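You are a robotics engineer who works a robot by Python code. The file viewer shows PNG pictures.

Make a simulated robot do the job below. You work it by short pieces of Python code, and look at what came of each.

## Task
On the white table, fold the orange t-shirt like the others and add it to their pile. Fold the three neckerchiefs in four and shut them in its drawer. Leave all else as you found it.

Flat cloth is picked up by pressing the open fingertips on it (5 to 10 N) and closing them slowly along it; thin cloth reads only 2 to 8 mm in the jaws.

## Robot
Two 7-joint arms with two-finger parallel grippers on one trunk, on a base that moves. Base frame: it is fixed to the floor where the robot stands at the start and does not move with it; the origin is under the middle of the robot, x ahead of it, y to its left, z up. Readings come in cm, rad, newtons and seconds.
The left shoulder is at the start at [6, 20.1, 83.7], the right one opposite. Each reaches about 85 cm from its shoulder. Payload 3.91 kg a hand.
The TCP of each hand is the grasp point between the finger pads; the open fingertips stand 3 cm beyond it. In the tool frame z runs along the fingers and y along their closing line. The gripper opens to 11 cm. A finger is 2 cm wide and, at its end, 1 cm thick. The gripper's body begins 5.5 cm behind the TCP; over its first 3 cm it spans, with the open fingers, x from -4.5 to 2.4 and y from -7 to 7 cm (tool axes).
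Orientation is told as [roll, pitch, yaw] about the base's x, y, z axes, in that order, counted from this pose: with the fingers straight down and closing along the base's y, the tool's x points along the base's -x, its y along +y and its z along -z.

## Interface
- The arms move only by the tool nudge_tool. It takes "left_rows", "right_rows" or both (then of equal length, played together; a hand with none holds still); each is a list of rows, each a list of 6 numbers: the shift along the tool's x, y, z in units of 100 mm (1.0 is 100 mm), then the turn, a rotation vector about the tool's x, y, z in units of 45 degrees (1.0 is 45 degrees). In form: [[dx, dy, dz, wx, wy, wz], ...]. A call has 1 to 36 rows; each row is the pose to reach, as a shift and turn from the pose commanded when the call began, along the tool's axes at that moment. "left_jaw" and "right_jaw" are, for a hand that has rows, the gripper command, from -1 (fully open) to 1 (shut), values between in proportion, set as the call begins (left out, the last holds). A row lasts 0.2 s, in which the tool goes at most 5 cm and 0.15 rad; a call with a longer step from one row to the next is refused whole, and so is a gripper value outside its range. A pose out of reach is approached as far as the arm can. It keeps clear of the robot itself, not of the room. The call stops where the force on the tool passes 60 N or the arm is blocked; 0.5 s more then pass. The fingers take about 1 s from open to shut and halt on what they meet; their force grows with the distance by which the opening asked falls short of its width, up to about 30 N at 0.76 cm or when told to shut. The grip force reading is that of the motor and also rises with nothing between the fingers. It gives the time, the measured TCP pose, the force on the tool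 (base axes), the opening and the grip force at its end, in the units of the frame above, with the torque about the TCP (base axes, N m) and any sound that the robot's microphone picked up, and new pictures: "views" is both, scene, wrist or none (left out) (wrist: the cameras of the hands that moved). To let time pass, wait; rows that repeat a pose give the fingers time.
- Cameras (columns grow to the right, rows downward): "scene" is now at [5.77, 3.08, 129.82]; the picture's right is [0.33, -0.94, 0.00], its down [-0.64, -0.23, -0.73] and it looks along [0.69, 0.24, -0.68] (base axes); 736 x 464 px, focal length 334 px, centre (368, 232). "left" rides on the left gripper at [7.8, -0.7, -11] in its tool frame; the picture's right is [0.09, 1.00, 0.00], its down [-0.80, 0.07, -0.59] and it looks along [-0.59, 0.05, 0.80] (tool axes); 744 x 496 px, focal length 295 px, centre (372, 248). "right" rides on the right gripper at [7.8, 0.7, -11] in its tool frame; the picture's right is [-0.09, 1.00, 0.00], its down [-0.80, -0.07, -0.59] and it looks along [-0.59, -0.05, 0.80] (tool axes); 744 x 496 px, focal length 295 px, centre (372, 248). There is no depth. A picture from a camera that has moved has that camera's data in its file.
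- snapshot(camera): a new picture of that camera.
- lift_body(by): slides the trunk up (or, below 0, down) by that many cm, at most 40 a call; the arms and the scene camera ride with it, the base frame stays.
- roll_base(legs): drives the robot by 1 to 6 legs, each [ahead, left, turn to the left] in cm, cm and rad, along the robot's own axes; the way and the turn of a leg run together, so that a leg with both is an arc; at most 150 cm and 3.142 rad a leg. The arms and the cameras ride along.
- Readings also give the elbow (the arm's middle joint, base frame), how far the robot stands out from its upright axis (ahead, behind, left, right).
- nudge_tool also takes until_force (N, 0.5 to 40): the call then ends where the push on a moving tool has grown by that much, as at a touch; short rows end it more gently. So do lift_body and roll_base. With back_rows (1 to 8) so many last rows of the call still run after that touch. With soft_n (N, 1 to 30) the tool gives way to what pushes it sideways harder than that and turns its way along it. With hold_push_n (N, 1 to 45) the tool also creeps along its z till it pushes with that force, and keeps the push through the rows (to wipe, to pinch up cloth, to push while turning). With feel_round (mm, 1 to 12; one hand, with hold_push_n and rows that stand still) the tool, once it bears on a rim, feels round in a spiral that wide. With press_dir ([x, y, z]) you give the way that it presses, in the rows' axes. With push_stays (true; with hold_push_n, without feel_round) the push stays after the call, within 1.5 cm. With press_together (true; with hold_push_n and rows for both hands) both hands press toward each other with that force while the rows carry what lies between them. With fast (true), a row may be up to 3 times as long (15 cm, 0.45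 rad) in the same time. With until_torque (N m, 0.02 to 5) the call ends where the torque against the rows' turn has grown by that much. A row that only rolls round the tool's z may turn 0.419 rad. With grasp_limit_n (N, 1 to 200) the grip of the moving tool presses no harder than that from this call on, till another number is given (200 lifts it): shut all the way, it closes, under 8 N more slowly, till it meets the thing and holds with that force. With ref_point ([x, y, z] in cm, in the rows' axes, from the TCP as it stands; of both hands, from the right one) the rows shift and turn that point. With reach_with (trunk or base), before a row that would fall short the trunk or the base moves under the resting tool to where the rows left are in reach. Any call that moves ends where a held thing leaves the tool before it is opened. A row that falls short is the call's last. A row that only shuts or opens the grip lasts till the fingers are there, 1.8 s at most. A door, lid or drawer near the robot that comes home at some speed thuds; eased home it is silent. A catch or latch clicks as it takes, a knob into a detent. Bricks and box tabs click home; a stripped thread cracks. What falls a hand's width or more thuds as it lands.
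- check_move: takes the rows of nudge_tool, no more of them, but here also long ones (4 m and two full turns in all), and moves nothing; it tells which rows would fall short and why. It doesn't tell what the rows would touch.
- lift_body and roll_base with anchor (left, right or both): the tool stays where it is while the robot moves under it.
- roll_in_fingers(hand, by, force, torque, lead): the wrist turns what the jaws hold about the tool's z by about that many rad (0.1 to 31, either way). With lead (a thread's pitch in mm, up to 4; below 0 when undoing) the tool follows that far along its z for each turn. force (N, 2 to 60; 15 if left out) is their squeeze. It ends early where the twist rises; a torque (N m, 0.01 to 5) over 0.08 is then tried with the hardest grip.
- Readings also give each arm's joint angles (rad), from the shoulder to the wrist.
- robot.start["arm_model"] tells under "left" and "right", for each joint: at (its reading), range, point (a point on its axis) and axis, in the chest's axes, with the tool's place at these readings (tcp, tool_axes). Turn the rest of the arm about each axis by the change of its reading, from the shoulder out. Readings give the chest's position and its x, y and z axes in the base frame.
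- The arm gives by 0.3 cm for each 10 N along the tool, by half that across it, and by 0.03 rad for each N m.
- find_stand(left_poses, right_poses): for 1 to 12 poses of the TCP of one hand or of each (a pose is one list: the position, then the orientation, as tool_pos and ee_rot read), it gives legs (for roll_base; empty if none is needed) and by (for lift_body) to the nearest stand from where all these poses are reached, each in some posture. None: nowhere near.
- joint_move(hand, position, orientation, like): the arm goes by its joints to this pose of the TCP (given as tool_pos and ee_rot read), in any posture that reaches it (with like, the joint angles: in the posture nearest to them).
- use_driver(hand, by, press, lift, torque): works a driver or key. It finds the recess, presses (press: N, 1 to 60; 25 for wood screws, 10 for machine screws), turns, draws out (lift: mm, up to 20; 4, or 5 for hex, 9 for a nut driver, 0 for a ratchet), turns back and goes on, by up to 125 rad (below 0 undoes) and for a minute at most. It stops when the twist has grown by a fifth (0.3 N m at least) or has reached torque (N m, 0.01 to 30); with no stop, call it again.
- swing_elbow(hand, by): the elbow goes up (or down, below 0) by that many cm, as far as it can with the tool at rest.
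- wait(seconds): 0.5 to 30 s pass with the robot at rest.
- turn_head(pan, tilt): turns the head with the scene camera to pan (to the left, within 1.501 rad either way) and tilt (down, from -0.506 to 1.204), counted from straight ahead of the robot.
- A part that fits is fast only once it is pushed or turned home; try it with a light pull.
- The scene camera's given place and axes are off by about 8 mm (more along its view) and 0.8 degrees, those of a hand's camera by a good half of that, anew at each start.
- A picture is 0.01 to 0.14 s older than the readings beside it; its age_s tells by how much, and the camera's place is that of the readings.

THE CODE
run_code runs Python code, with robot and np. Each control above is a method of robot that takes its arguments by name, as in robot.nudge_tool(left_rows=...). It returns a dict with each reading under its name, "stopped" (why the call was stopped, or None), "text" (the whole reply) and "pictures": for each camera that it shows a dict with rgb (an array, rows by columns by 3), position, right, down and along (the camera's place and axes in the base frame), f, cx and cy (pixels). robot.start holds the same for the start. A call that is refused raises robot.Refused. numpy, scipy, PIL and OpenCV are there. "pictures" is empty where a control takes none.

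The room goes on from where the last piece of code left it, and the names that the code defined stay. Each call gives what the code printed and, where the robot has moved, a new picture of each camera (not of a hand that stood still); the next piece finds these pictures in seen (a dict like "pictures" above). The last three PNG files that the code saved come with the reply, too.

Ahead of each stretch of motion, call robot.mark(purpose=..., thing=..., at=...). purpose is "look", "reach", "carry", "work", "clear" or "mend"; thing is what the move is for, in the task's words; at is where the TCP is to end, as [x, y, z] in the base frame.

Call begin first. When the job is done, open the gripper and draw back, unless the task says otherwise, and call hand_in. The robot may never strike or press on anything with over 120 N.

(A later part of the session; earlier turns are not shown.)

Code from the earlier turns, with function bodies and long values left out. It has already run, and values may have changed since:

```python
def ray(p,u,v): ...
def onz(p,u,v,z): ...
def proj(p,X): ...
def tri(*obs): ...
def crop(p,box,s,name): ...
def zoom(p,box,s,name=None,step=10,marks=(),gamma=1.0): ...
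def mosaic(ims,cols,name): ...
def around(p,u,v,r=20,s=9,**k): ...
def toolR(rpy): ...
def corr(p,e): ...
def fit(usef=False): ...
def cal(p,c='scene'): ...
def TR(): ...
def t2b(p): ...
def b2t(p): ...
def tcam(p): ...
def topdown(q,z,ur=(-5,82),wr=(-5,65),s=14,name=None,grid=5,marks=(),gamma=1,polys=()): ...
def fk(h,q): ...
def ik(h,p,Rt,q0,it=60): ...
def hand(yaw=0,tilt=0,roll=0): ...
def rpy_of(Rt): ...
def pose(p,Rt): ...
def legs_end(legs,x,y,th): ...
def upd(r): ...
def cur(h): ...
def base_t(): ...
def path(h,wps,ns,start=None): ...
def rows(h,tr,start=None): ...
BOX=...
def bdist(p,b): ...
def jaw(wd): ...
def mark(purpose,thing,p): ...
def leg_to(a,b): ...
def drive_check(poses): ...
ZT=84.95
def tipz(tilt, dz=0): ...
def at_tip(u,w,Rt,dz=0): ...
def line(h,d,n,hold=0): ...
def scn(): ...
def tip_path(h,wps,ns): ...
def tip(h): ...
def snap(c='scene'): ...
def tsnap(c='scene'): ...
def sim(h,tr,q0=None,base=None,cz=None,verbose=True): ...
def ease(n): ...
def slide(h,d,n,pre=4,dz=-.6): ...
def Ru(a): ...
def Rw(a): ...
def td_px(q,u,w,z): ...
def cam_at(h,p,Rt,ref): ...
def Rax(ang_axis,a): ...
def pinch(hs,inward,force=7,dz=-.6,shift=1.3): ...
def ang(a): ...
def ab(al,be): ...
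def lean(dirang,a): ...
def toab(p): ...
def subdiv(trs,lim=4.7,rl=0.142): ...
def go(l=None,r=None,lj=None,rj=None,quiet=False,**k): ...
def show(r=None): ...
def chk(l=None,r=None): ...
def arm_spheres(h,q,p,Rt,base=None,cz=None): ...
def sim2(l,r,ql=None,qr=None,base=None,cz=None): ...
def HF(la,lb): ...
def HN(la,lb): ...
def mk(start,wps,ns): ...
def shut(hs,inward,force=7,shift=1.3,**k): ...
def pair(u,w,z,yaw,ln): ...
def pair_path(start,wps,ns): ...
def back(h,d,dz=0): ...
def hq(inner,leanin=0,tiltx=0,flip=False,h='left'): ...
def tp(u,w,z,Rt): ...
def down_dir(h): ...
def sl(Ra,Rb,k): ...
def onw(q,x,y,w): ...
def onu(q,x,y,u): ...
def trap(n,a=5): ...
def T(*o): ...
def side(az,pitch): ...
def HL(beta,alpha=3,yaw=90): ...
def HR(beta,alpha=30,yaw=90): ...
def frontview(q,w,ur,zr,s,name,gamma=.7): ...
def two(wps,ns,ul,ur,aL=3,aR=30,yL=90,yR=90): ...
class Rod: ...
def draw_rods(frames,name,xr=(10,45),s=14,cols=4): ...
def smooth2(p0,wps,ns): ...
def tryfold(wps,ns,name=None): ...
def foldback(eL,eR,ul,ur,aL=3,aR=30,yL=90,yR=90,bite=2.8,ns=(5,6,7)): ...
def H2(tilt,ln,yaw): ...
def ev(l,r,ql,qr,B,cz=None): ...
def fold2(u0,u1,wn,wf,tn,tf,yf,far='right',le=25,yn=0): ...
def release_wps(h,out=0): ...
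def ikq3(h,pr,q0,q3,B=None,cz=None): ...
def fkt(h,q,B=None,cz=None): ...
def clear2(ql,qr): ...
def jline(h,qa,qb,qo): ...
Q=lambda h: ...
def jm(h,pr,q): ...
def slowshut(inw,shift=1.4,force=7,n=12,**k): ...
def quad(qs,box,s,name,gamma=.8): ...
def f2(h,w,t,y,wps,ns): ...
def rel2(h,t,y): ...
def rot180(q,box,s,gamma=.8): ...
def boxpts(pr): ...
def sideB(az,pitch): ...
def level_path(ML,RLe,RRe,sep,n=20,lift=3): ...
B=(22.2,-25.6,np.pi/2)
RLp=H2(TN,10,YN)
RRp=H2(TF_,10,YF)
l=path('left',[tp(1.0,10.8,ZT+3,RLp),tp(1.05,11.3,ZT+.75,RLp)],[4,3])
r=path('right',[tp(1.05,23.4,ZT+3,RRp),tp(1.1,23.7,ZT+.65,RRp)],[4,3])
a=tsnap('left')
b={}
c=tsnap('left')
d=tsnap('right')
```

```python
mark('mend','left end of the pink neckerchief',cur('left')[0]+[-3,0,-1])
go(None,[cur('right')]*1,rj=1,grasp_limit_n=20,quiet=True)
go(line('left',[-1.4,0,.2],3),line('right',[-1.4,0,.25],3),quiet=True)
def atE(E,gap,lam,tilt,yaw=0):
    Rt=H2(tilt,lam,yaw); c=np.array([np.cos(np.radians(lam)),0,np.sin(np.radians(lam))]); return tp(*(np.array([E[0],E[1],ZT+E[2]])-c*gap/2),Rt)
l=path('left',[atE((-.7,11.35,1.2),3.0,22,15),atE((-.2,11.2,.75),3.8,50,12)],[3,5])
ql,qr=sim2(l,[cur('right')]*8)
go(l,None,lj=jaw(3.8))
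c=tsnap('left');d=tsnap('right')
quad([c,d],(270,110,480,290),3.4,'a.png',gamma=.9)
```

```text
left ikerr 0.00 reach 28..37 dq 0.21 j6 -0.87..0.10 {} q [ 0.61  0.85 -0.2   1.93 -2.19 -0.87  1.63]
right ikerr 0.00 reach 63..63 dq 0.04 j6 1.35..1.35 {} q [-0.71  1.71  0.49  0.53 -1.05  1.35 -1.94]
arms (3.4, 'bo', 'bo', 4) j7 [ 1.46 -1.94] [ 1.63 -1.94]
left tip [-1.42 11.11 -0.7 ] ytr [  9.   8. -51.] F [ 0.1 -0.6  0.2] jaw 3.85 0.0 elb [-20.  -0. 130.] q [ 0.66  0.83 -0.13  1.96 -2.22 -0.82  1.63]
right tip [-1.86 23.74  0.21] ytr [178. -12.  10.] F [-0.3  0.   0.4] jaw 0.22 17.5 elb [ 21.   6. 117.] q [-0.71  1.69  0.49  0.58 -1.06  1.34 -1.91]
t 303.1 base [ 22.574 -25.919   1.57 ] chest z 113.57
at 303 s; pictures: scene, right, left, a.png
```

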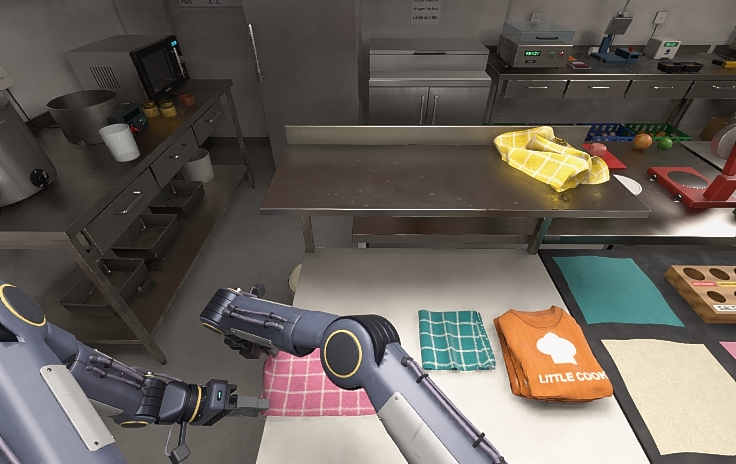

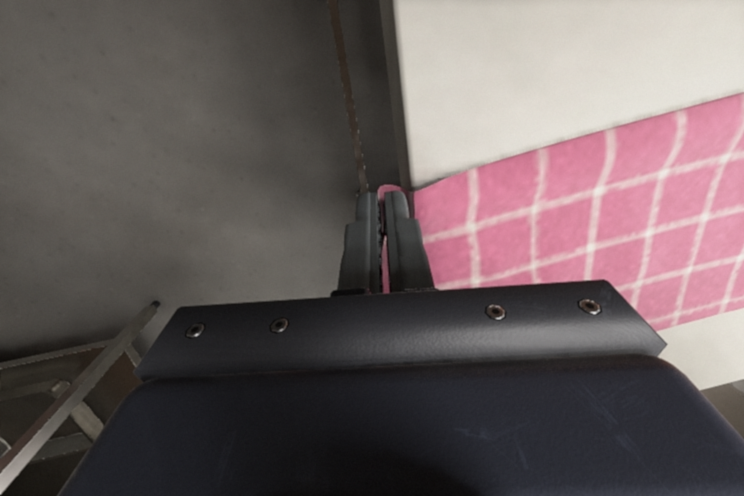

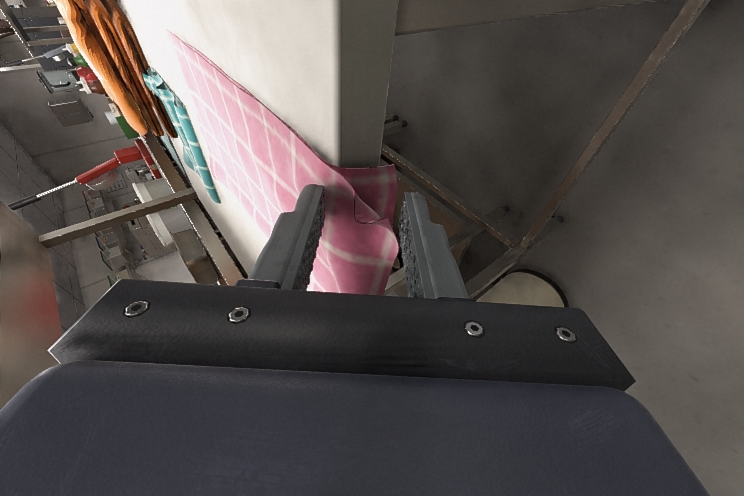

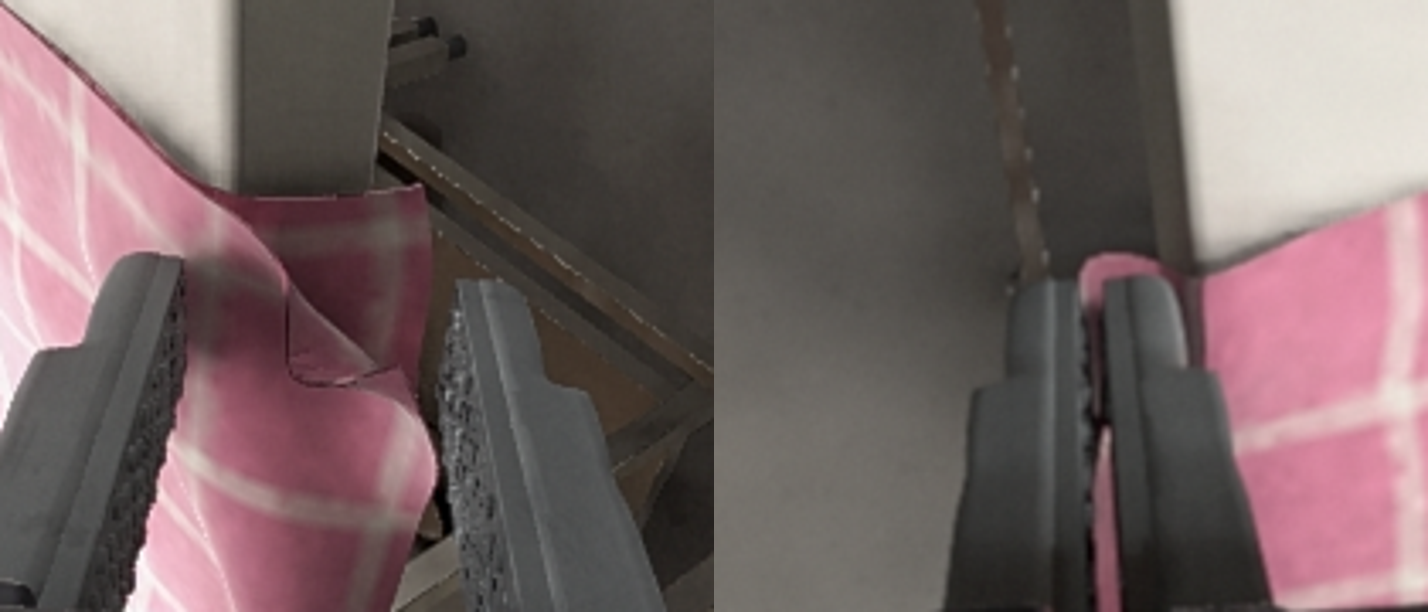

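```python
for x,y in((396,164.5),(375,168),(355,168),(338,167),(325,163)): print((onw(c,x,y,9.0)-[0,0,ZT]).round(2))
print('edge');
for x,y,w in((396.5,185,10.3),(393,212,12),(398,245,14)): print((onw(c,x,y,w)-[0,0,ZT]).round(2))
print('table side',[(onz(c,x,y,z)).round(2) for x,y,z in((339,120,ZT-.2),(383,120,82.4))])
```

```text
[-1.65  9.   -2.09]
[-1.34  9.   -1.04]
[-0.84  9.   -0.24]
[-0.37  9.    0.38]
[0.21 9.   0.7 ]
edge
[-1.67 10.3  -2.36]
[-1.84 12.   -2.29]
[-2.68 14.   -2.31]
table side [array([ 0.39,  7.25, 84.75]), array([ 0.09,  7.67, 82.4 ])]
at 303 s; pictures: none, as the robot has not moved
```

```python
l=path('left',[atE((-.5,11.2,.9),5,60,12),atE((-.5,11.1,.9),5,87,10)],[3,5])
sim2(l,[cur('right')]*8)
go(l,None,lj=jaw(5),quiet=True)
a=tsnap('left')
l=path('left',[atE((-.9,11.1,1.1),3.2,86,10),atE((-1.4,11.1,1.1),1.5,84,10)],[3,2])
go(l,None,lj=jaw(1.5))
b=tsnap('left')
quad([a,b],(270,110,480,290),3.4,'a.png',gamma=.9)
```

```text
left ikerr 0.00 reach 38..48 dq 0.10 j6 -1.47..-0.90 {} q [ 0.87  1.25 -0.06  1.5  -2.32 -1.47  1.76]
right ikerr 0.00 reach 63..63 dq 0.05 j6 1.35..1.35 {} q [-0.71  1.71  0.49  0.53 -1.05  1.35 -1.94]
arms (3.8, 'bo', 'bo', 0) j7 [ 1.66 -1.94] [ 1.76 -1.94]
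left tip [-1.45 11.05  0.31] ytr [ 10.   1. -84.] F [-0.  -0.8 -0.2] jaw 2.92 0.1 elb [-24.   1. 118.] q [ 0.86  1.16 -0.08  1.58 -2.32 -1.44  1.74]
right tip [-1.85 23.75  0.19] ytr [178. -12.  10.] F [-0.  -0.1  0.1] jaw 0.22 17.3 elb [ 21.   6. 117.] q [-0.71  1.69  0.49  0.57 -1.06  1.34 -1.91]
t 306.8 base [ 22.574 -25.919   1.57 ] chest z 113.66
at 307 s; pictures: scene, left, a.png
```

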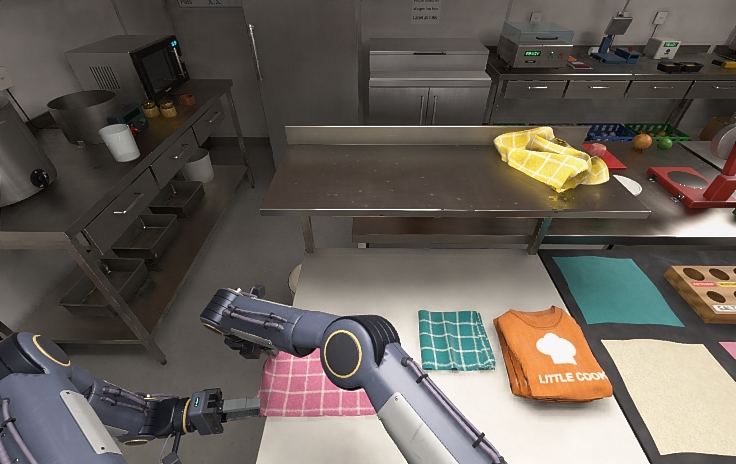

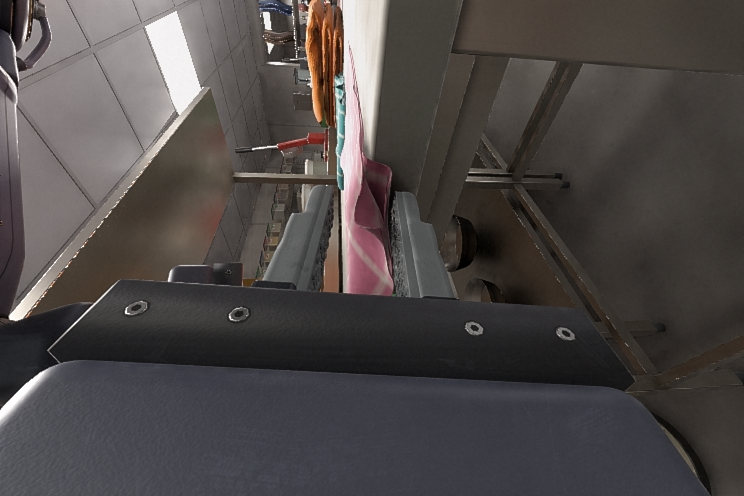

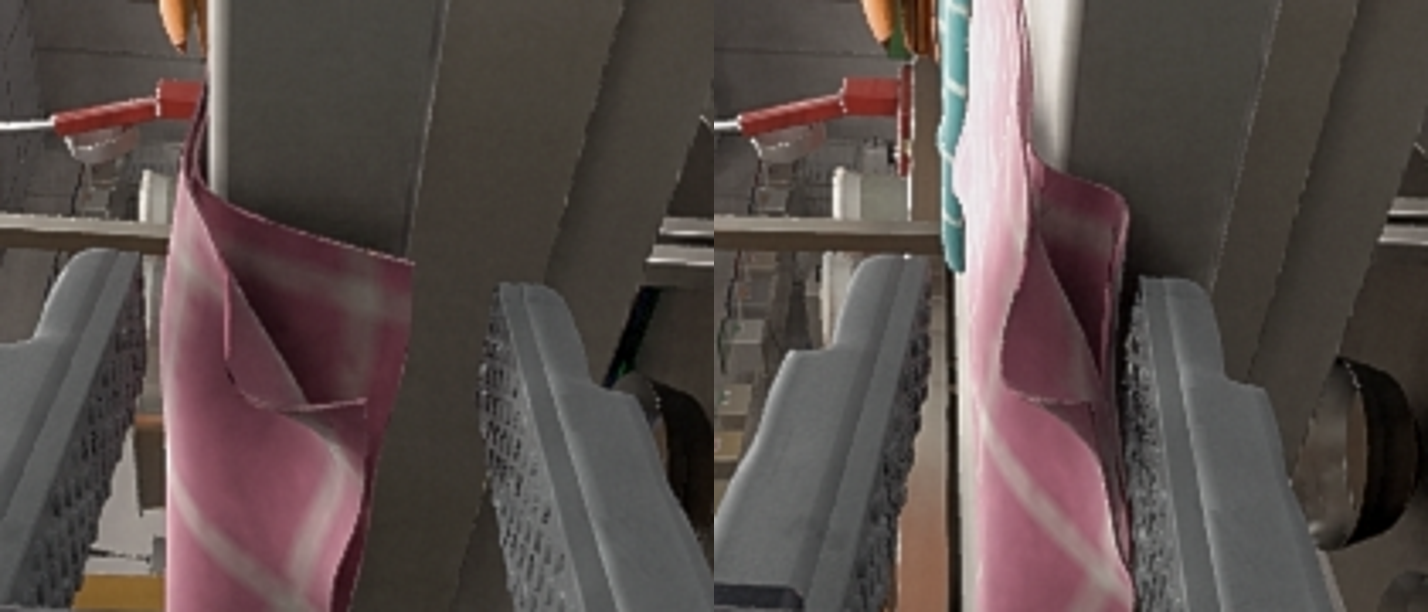

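```python
show(upd(robot.wait(seconds=.5)))
b=tsnap('left'); zoom(b,(290,120,430,295),6,'a.png',10,gamma=.8)
```

```text
left tip [-1.46 11.08  0.36] ytr [ 10.   1. -84.] F [-0.3 -0.7  0. ] jaw 1.48 1.3 elb [-24.   1. 118.] q [ 0.85  1.16 -0.08  1.58 -2.32 -1.44  1.75]
right tip [-1.85 23.75  0.19] ytr [178. -12.  10.] F [-0.2  0.1  0.2] jaw 0.22 17.8 elb [ 21.   6. 117.] q [-0.71  1.69  0.49  0.57 -1.06  1.34 -1.91]
t 308.1 base [ 22.574 -25.919   1.57 ] chest z 113.66
at 308 s; pictures: scene, left, a.png
```

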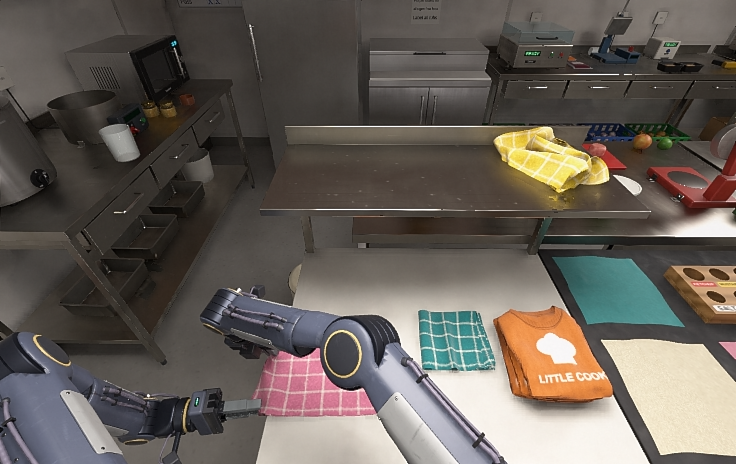

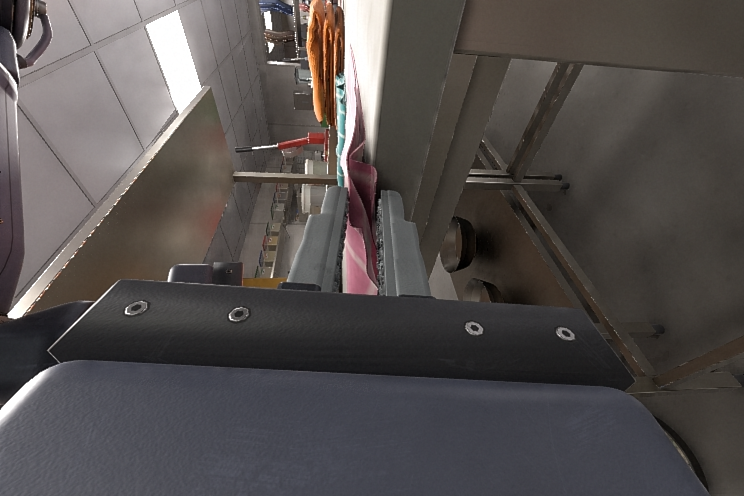

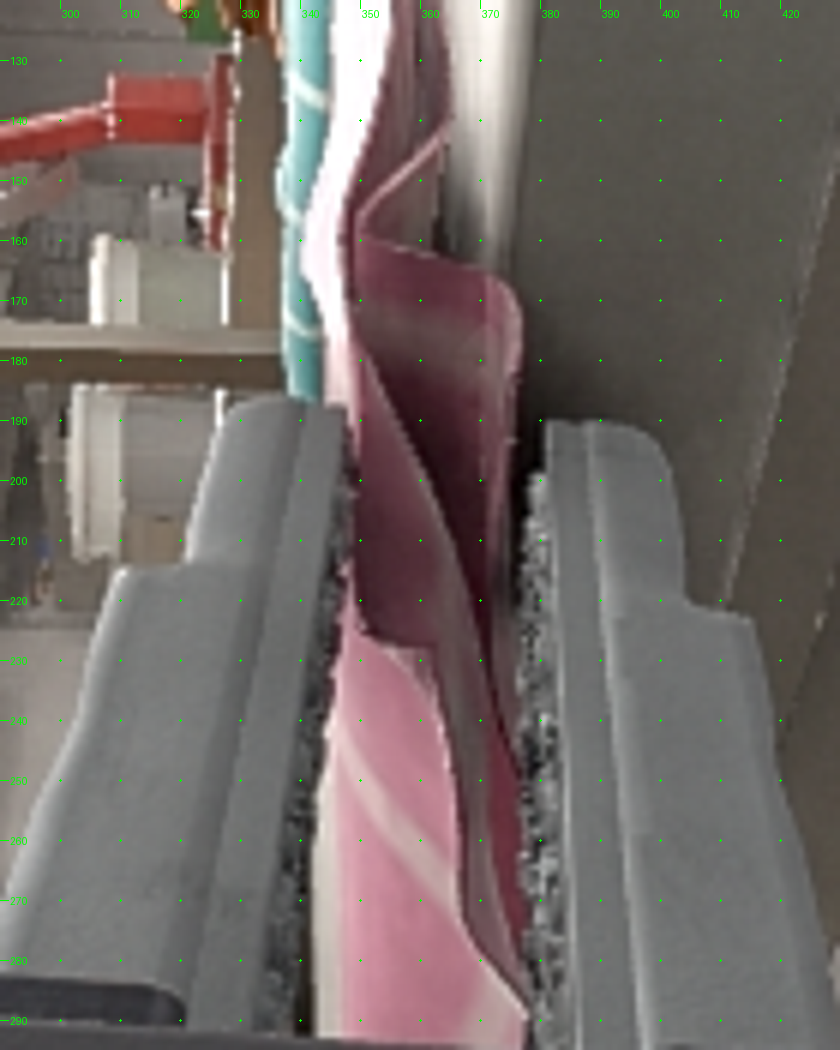

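```python
Rt=cur('left')[1]
l=path('left',[tp(-1.7,11.05,ZT+1.3,Rt),tp(-.55,11.0,ZT+1.5,Rt)],[3,3])
go(l,None,lj=jaw(1.9),grasp_limit_n=20)
b=tsnap('left'); zoom(b,(290,120,430,295),6,'a.png',10,gamma=.8)
```

```text
left tip [-0.55 11.03  1.43] ytr [ 10.   1. -84.] F [-0.7 -1.1  0.2] jaw 1.89 0.0 elb [-24.   1. 120.] q [ 0.84  1.13 -0.08  1.63 -2.31 -1.43  1.74]
right tip [-1.85 23.75  0.19] ytr [178. -12.  10.] F [-0.   0.1  0.5] jaw 0.22 18.1 elb [ 21.   6. 117.] q [-0.71  1.69  0.49  0.57 -1.06  1.34 -1.91]
t 309.5 base [ 22.574 -25.919   1.57 ] chest z 113.66
at 310 s; pictures: scene, left, a.png
```

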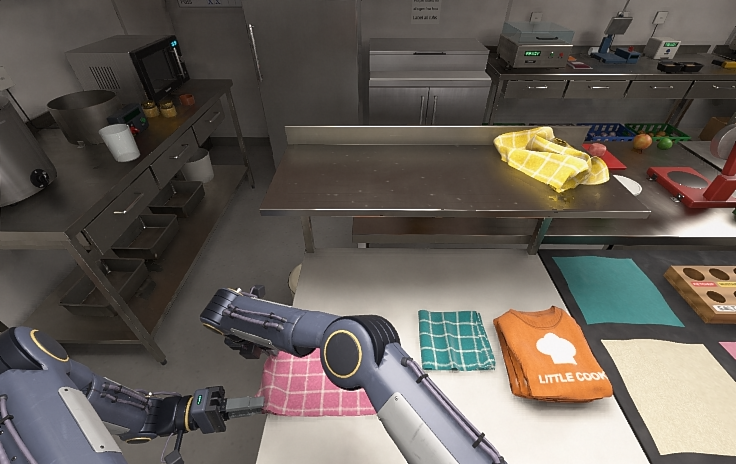

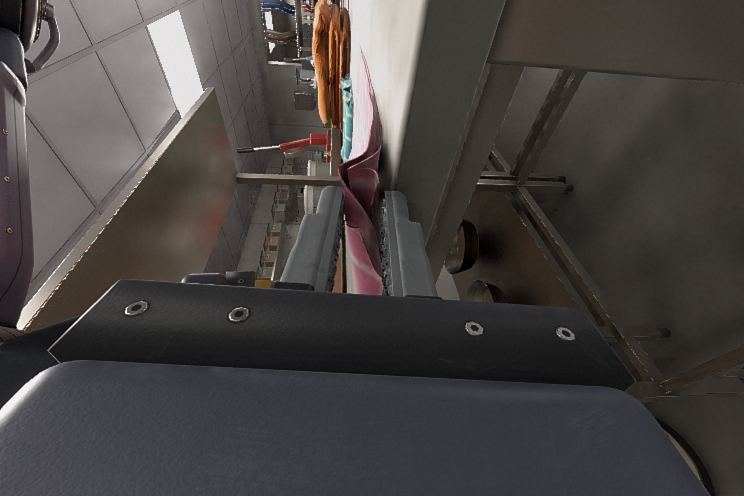

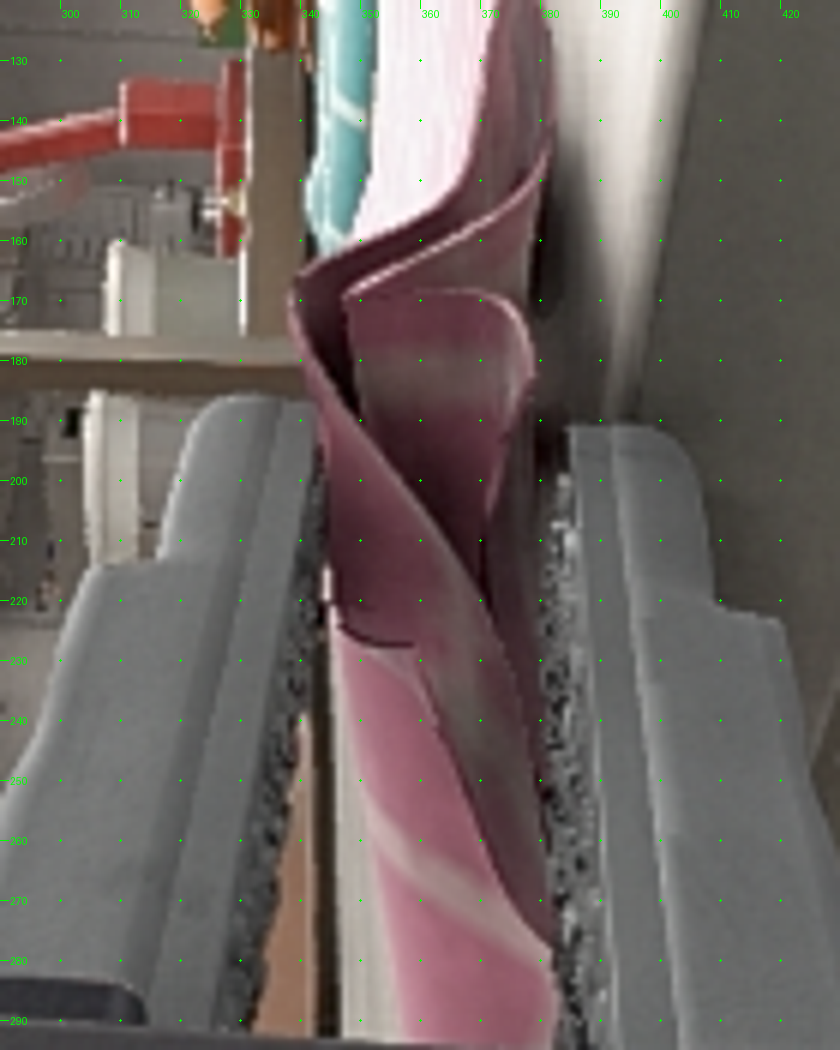

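```python
go([cur('left')],None,lj=1,grasp_limit_n=22)
b=tsnap('left'); zoom(b,(290,120,430,295),5,'a.png',10,gamma=.8)
topdown(tsnap('scene'),ZT+.4,(-4,44),(2,32),24,'b.png',gamma=.9)
l=tip_path('left',[(-.3,11,4.2,H2(11,62,0)),(3,11,7.5,H2(14,38,0)),(8,11,11,H2(16,10,0)),(12.6,11,12.6,H2(17,-12,0))],[4,5,5,5])
r=tip_path('right',[(-.9,23.75,3,H2(11,8,176)),(2.2,23.75,7,H2(11,3,176)),(7.5,23.75,11,H2(11,-5,176)),(12.4,23.75,12.6,H2(11,-13,176))],[4,5,5,5])
ql,qr=sim2(l,r); print(min(bdist(c_,BOX['top']) for pr in l for c_ in boxpts(pr)))
l3=mk(l[-1],[(17,11,10.6,H2(17,-19,0)),(22,11,6,H2(17,-24,0)),(26,11,1.9,H2(17,-26,0))],[4,5,6]);r3=mk(r[-1],[(17,23.7,10.6,H2(11,-19,176)),(22,23.7,6,H2(11,-24,176)),(26,23.7,1.9,H2(11,-26,176))],[4,5,6])
sim2(l3,r3,ql,qr)
```

```text
left tip [-0.55 11.01  1.46] ytr [ 10.   1. -84.] F [-0.2 -0.7  0. ] jaw 1.26 17.1 elb [-24.   1. 120.] q [ 0.84  1.13 -0.08  1.63 -2.31 -1.42  1.74]
right tip [-1.85 23.75  0.19] ytr [178. -12.  10.] F [-0.4  0.1  0.3] jaw 0.22 17.5 elb [ 21.   6. 117.] q [-0.71  1.69  0.49  0.57 -1.06  1.34 -1.91]
t 310.7 base [ 22.574 -25.919   1.57 ] chest z 113.66
left ikerr 0.00 reach 25..43 dq 0.33 j6 -1.35..-0.21 {} q [-1.53  1.05 -1.24  2.22 -2.44 -0.54  2.97]
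right ikerr 0.00 reach 47..62 dq 0.07 j6 0.89..1.35 {} q [-0.18  1.02  0.63  1.52 -1.03  0.89 -1.81]
arms (3.7, 'bo', 'bo', 1) j7 [ 1.74 -1.93] [ 2.97 -1.79]
8.660140436341258
left ikerr 2.01 reach 30..42 dq 0.14 j6 -1.28..-0.60 {} q [-1.82  2.03 -1.43  1.75 -1.85 -1.26  2.97]
right ikerr 0.00 reach 40..46 dq 0.05 j6 0.43..0.85 {} q [ 0.34  1.03  0.59  1.81 -1.15  0.43 -2.04]
arms (-3.4, 'el', 'sh', 7) j7 [ 2.97 -2.04] [ 2.97 -1.82]
at 311 s; pictures: scene, left, a.png, b.png
```

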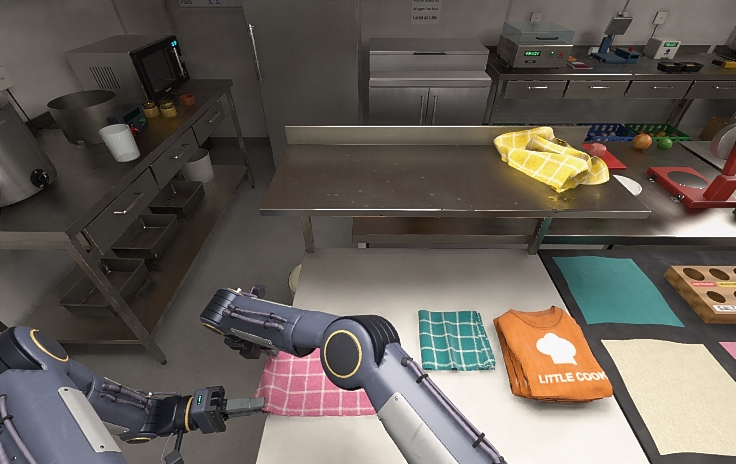

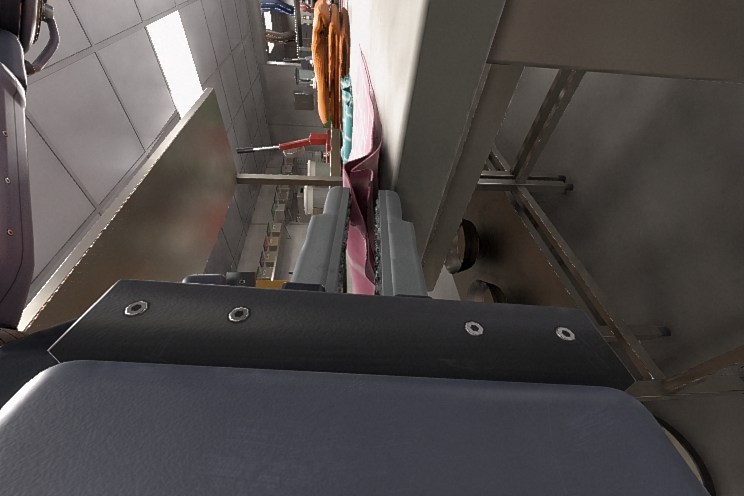

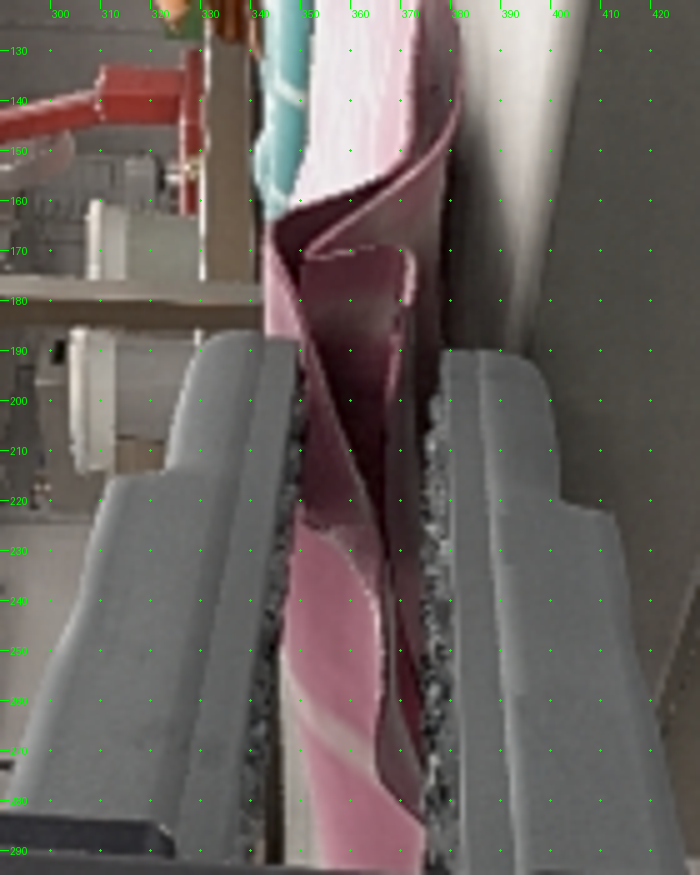

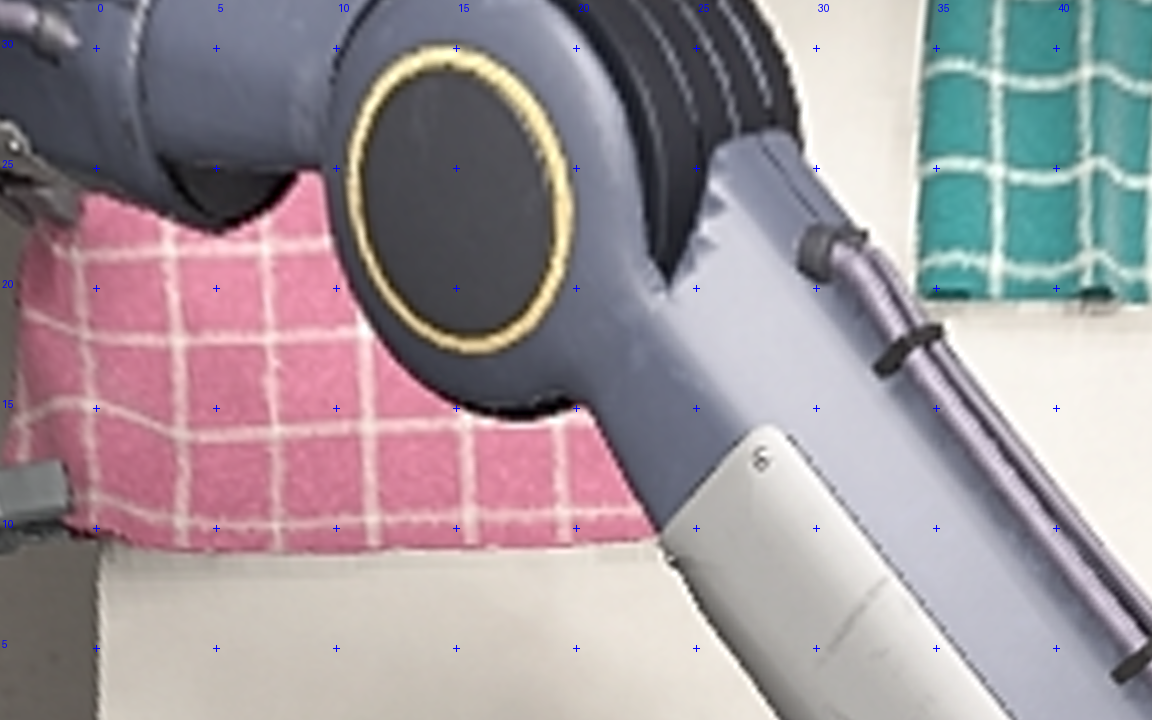

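```python
go(line('left',[-1.0,0,-.2],3,2),None,lj=1,grasp_limit_n=200)
b=tsnap('left'); zoom(b,(290,120,430,295),5,'a.png',10,gamma=.8)
```

```text
left tip [-1.58 10.98  1.22] ytr [ 10.   1. -84.] F [-0. -1.  0.] jaw 1.11 30.1 elb [-24.   1. 119.] q [ 0.85  1.13 -0.08  1.6  -2.32 -1.45  1.75]
right tip [-1.85 23.75  0.19] ytr [178. -12.  10.] F [-0.2  0.1  0.3] jaw 0.22 17.7 elb [ 21.   6. 117.] q [-0.71  1.69  0.49  0.57 -1.06  1.34 -1.91]
t 312.0 base [ 22.574 -25.919   1.57 ] chest z 113.66
at 312 s; pictures: scene, left, a.png
```

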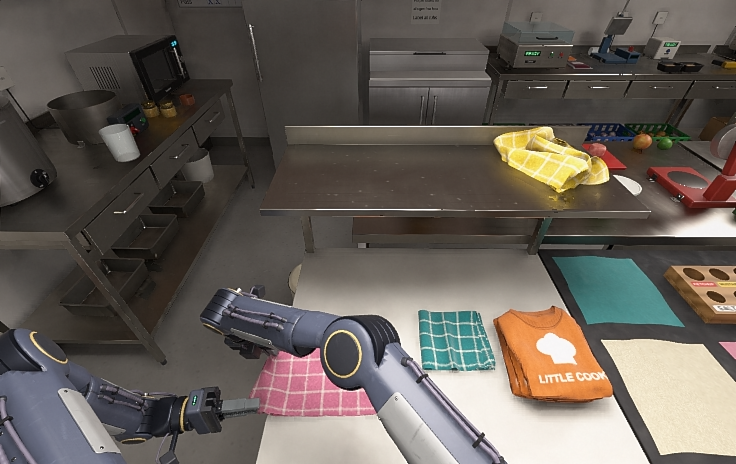

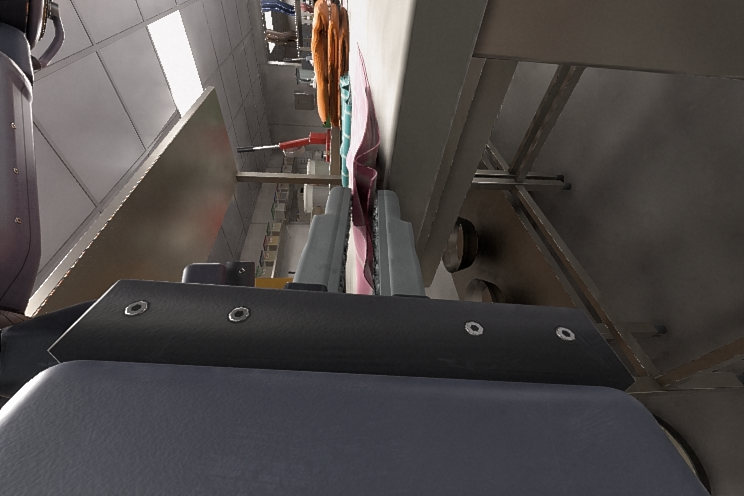

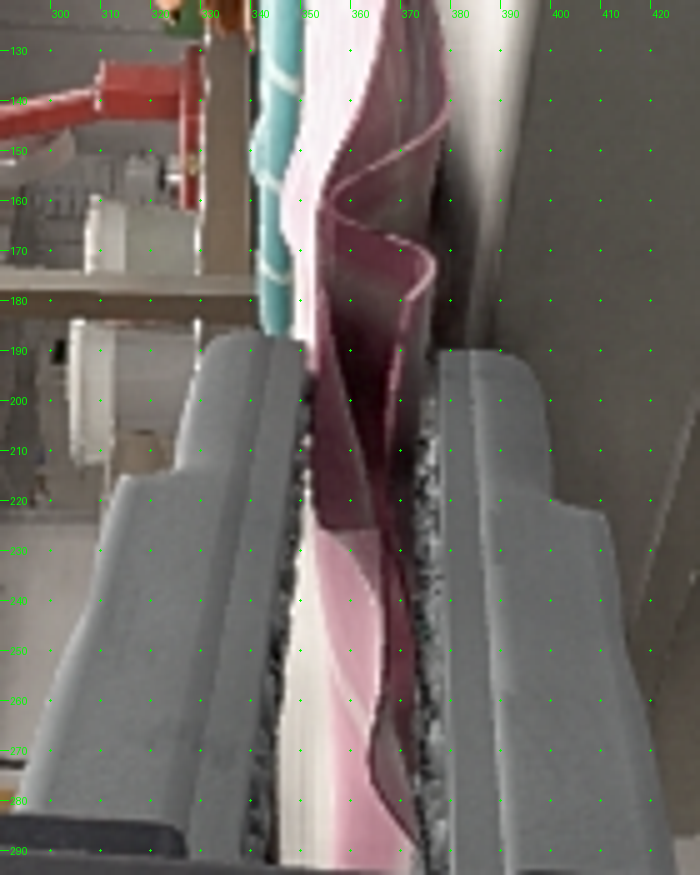

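```python
def mkpaths(t1,t2,t3,lam=(55,25,5),us=(-1,1.5,7.5)):
    l=tip_path('left',[(us[0],11,3.5,H2(t1,lam[0],0)),(us[1],11,6.5,H2(t2,lam[1],0)),(us[2],11,11,H2(t3,lam[2],0)),(12.6,11,12.6,H2(17,-12,0))],[5,5,5,5])
    r=tip_path('right',[(us[0]-.5,23.75,2.6,H2(11,8,176)),(us[1]-.4,23.75,6.2,H2(11,3,176)),(us[2]-.3,23.75,11,H2(11,-5,176)),(12.4,23.75,12.6,H2(11,-13,176))],[5,5,5,5])
    return l,r
l3=mk(l[-1],[(17,11,10.6,H2(17,-19,0)),(22,11,6,H2(17,-24,0)),(26,11,1.9,H2(17,-26,0))],[4,5,6])
for ts in((10,12,15),(16,20,20),(22,26,24),(28,32,26),(4,4,10)):
    l,r=mkpaths(*ts); e,ql,qr=ev(l,r,Q('left'),Q('right'),base_t()); e3,ql3,_=ev(l3,r3,ql,qr,base_t()); print(ts,e,ql.round(2),'\n    ',e3['arms'],e3['err'],ql3.round(2))
for q3 in(.2,.5):
    a,ea,el=ikq3('left',cur('left'),Q('left'),q3); l,r=mkpaths(10,12,15); e,ql,qr=ev(l,r,a,Q('right'),base_t()); e3,ql3,_=ev(l3,r3,ql,qr,base_t()); print(q3,el,e,ql.round(2),e3['arms'],e3['err'],ql3.round(2))
print([(q3,ikq3('left',cur('left'),Q('left'),q3)[2]) for q3 in(-.8,-.4,-.08)])
```

```text
(10, 12, 15) {'err': 0.0, 'reach': 63, 'arms': (3.3, 'bo', 'bo', 4), 'j7': array([2.97, 1.93]), 'q2': array([1.07, 1.7 ]), 'dq': 0.27} [-1.53  1.05 -1.24  2.22 -2.44 -0.54  2.97] 
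     (-3.4, 'el', 'sh', 7) 6.12 [-1.82  2.03 -1.43  1.75 -1.85 -1.26  2.97]
(16, 20, 20) {'err': 0.0, 'reach': 63, 'arms': (4.2, 'bo', 'bo', 19), 'j7': array([2.85, 1.93]), 'q2': array([1.13, 1.7 ]), 'dq': 0.43} [-1.55  1.13 -1.3   2.22 -2.3  -0.6   2.85] 
     (-3.4, 'el', 'sh', 7) 6.12 [-1.82  2.03 -1.43  1.75 -1.85 -1.26  2.97]
(22, 26, 24) {'err': 0.0, 'reach': 63, 'arms': (4.2, 'bo', 'bo', 19), 'j7': array([1.72, 1.93]), 'q2': array([1.06, 1.7 ]), 'dq': 0.4} [-1.34  0.77 -0.94  2.22 -0.06  0.43  0.53] 
     (4.2, 'bo', 'bo', 14) 0.0 [-1.43  1.39 -0.71  1.75  0.09  0.68  0.83]
(28, 32, 26) {'err': 0.0, 'reach': 63, 'arms': (4.2, 'bo', 'bo', 19), 'j7': array([1.7 , 1.93]), 'q2': array([1.06, 1.7 ]), 'dq': 0.35} [-1.46  0.92 -1.12  2.22  0.41  0.46  0.1 ] 
     (1.7, 'fo', 'sh', 14) 0.0 [-1.58  1.53 -0.91  1.75  0.51  0.75  0.51]
(4, 4, 10) {'err': 0.0, 'reach': 63, 'arms': (1.9, 'bo', 'bo', 9), 'j7': array([2.97, 1.93]), 'q2': array([1.07, 1.7 ]), 'dq': 0.22} [-1.53  1.05 -1.24  2.22 -2.44 -0.54  2.97] 
     (-3.4, 'el', 'sh', 7) 6.12 [-1.82  2.03 -1.43  1.75 -1.85 -1.26  2.97]
0.2 [-27.  -5. 117.] {'err': 0.0, 'reach': 63, 'arms': (3.3, 'bo', 'bo', 4), 'j7': array([2.97, 1.93]), 'q2': array([1.07, 1.7 ]), 'dq': 0.32} [-1.53  1.05 -1.24  2.22 -2.44 -0.54  2.97] (-3.4, 'el', 'sh', 7) 6.12 [-1.82  2.03 -1.43  1.75 -1.85 -1.26  2.97]
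0.5 [-30. -10. 114.] {'err': 0.0, 'reach': 63, 'arms': (3.3, 'bo', 'bo', 4), 'j7': array([2.97, 1.93]), 'q2': array([1.15, 1.7 ]), 'dq': 0.34} [-1.53  1.05 -1.24  2.22 -2.44 -0.54  2.97] (-3.4, 'el', 'sh', 7) 6.12 [-1.82  2.03 -1.43  1.75 -1.85 -1.26  2.97]
[(-0.8, array([-11.,  11., 116.])), (-0.4, array([-19.,   6., 119.])), (-0.08, array([-24.,   0., 119.]))]
at 312 s; pictures: none, as the robot has not moved
```

```python
for t1,t2 in((12,17),(14,22),(10,12),(6,10)):
    l=tip_path('left',[(-1.3,11,2,H2(t1,45,0)),(-.8,11,2.8,H2(t2,10,0)),(2,11,6.8,H2(19,1,0)),(7.5,11,11,H2(19,-5,0)),(12.6,11,12.6,H2(18,-12,0))],[5,5,4,4,4])
    r=tip_path('right',[(-1.8,23.75,.9,H2(11,10,176)),(-1.3,23.75,2.2,H2(11,8,176)),(1.8,23.75,6.6,H2(11,2,176)),(7.3,23.75,11,H2(11,-5,176)),(12.4,23.75,12.6,H2(11,-13,176))],[5,5,4,4,4])
    e,ql,qr=ev(l,r,Q('left'),Q('right'),base_t()); e3,ql3,_=ev(l3,r3,ql,qr,base_t()); print(t1,t2,e,ql.round(2),'\n    ',e3['arms'],e3['err'],ql3.round(2), sim('left',l[:10],verbose=False).round(2))
```

```text
12 17 {'err': 0.0, 'reach': 63, 'arms': (3.5, 'bo', 'bo', 3), 'j7': array([1.74, 1.94]), 'q2': array([1.05, 1.71]), 'dq': 0.27} [-0.17  0.58  0.49  2.23 -1.25  0.96  1.57] 
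     (4.2, 'bo', 'bo', 14) 0.0 [-0.57  1.24  0.38  1.75 -1.27  1.24  1.77] [ 0.53  0.55  0.24  2.34 -1.98  0.2   1.58]
14 22 {'err': 0.0, 'reach': 63, 'arms': (3.8, 'bo', 'bo', 3), 'j7': array([1.74, 1.94]), 'q2': array([1.05, 1.71]), 'dq': 0.69} [-1.3   0.73 -0.87  2.23 -0.24  0.41  0.71] 
     (4.2, 'bo', 'bo', 14) 0.0 [-1.37  1.34 -0.63  1.75 -0.07  0.68  0.97] [-0.06  0.61 -0.47  2.4  -0.73 -0.31  0.44]
10 12 {'err': 0.0, 'reach': 63, 'arms': (2.3, 'wr', 'fo', 9), 'j7': array([2.76, 1.94]), 'q2': array([1.2 , 1.71]), 'dq': 0.32} [-1.58  1.2  -1.35  2.23 -2.19 -0.64  2.76] 
     (-3.4, 'el', 'sh', 7) 6.12 [-1.82  2.03 -1.43  1.75 -1.85 -1.26  2.97] [-0.02  0.57 -0.36  2.28 -2.28 -0.11  2.01]
6 10 {'err': 0.0, 'reach': 63, 'arms': (1.6, 'wr', 'fo', 9), 'j7': array([2.82, 1.94]), 'q2': array([1.14, 1.71]), 'dq': 0.26} [-1.57  1.14 -1.31  2.23 -2.26 -0.59  2.82] 
     (-3.4, 'el', 'sh', 7) 6.12 [-1.82  2.03 -1.43  1.75 -1.85 -1.26  2.97] [-0.09  0.59 -0.43  2.25 -2.41 -0.17  2.15]
at 312 s; pictures: none, as the robot has not moved
```

```python
t1,t2=12,17
l=tip_path('left',[(-1.3,11,2,H2(t1,45,0)),(-.8,11,2.8,H2(t2,10,0)),(2,11,6.8,H2(19,1,0)),(7.5,11,11,H2(19,-5,0)),(12.6,11,12.6,H2(18,-12,0))],[5,5,4,4,4])
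r=tip_path('right',[(-1.8,23.75,.9,H2(11,10,176)),(-1.3,23.75,2.2,H2(11,8,176)),(1.8,23.75,6.6,H2(11,2,176)),(7.3,23.75,11,H2(11,-5,176)),(12.4,23.75,12.6,H2(11,-13,176))],[5,5,4,4,4])
mark('work','fold the pink neckerchief',l[-1][0])
go(l[:14],r[:14])
print(ev(l[14:]+l3,r[14:]+r3,Q('left'),Q('right'),base_t())[0])
a=tsnap('left');b=tsnap('right'); quad([a,b],(250,40,500,290),2.8,'a.png',gamma=.9)
```

```text
left tip [ 1.99 11.    6.83] ytr [ 0. 19. -1.] F [-0.4 -0.6 -0.2] jaw 1.0 29.0 elb [-12.  -6. 141.] q [ 0.31  0.45  0.32  2.43 -1.77  0.44  1.6 ]
right tip [ 1.82 23.77  6.59] ytr [176. -11.   1.] F [0.3 0.1 0.1] jaw 0.22 17.3 elb [ 28.   8. 125.] q [-0.56  1.39  0.52  1.   -1.04  1.19 -1.81]
t 315.3 base [ 22.574 -25.919   1.57 ] chest z 113.53
{'err': 0.0, 'reach': 56, 'arms': (4.2, 'bo', 'bo', 22), 'j7': array([1.77, 2.05]), 'q2': array([1.24, 1.34]), 'dq': 0.1}
at 315 s; pictures: scene, right, left, a.png
```

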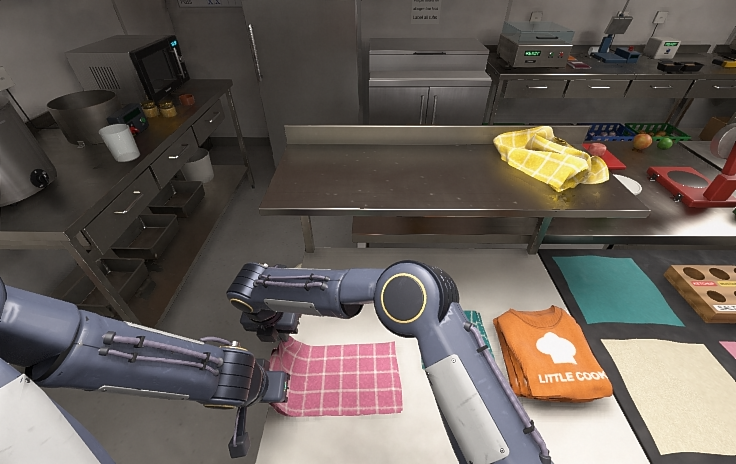

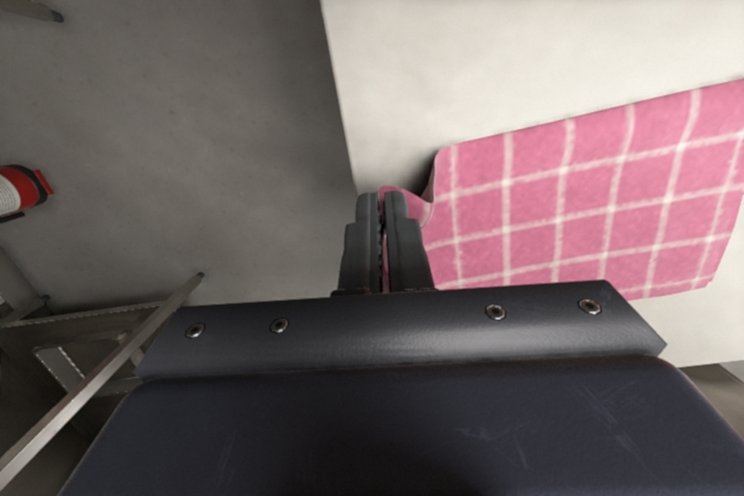

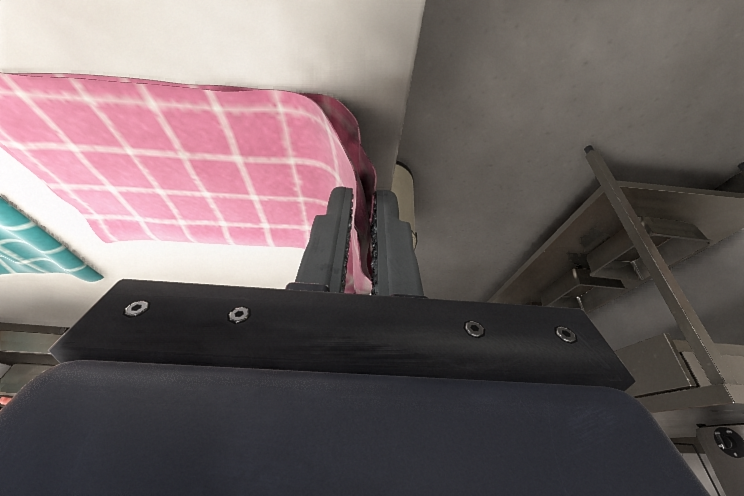

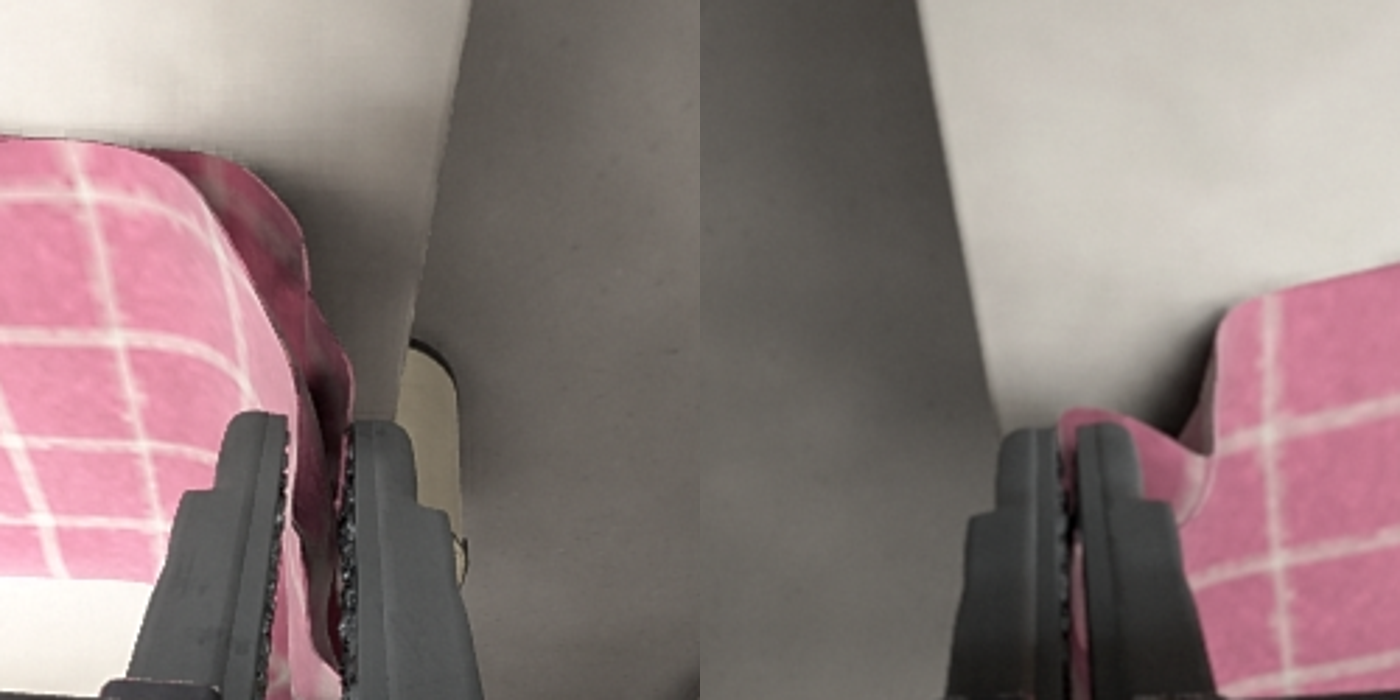

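```python
K_S=tsnap('scene')
topdown(K_S,ZT+.4,(-4,40),(2,32),28,'a.png',gamma=1,grid=2)
topdown(b,ZT+.4,(-4,36),(4,30),30,'b.png',gamma=1,grid=2)
```

```text
at 315 s; pictures: a.png, b.png
```

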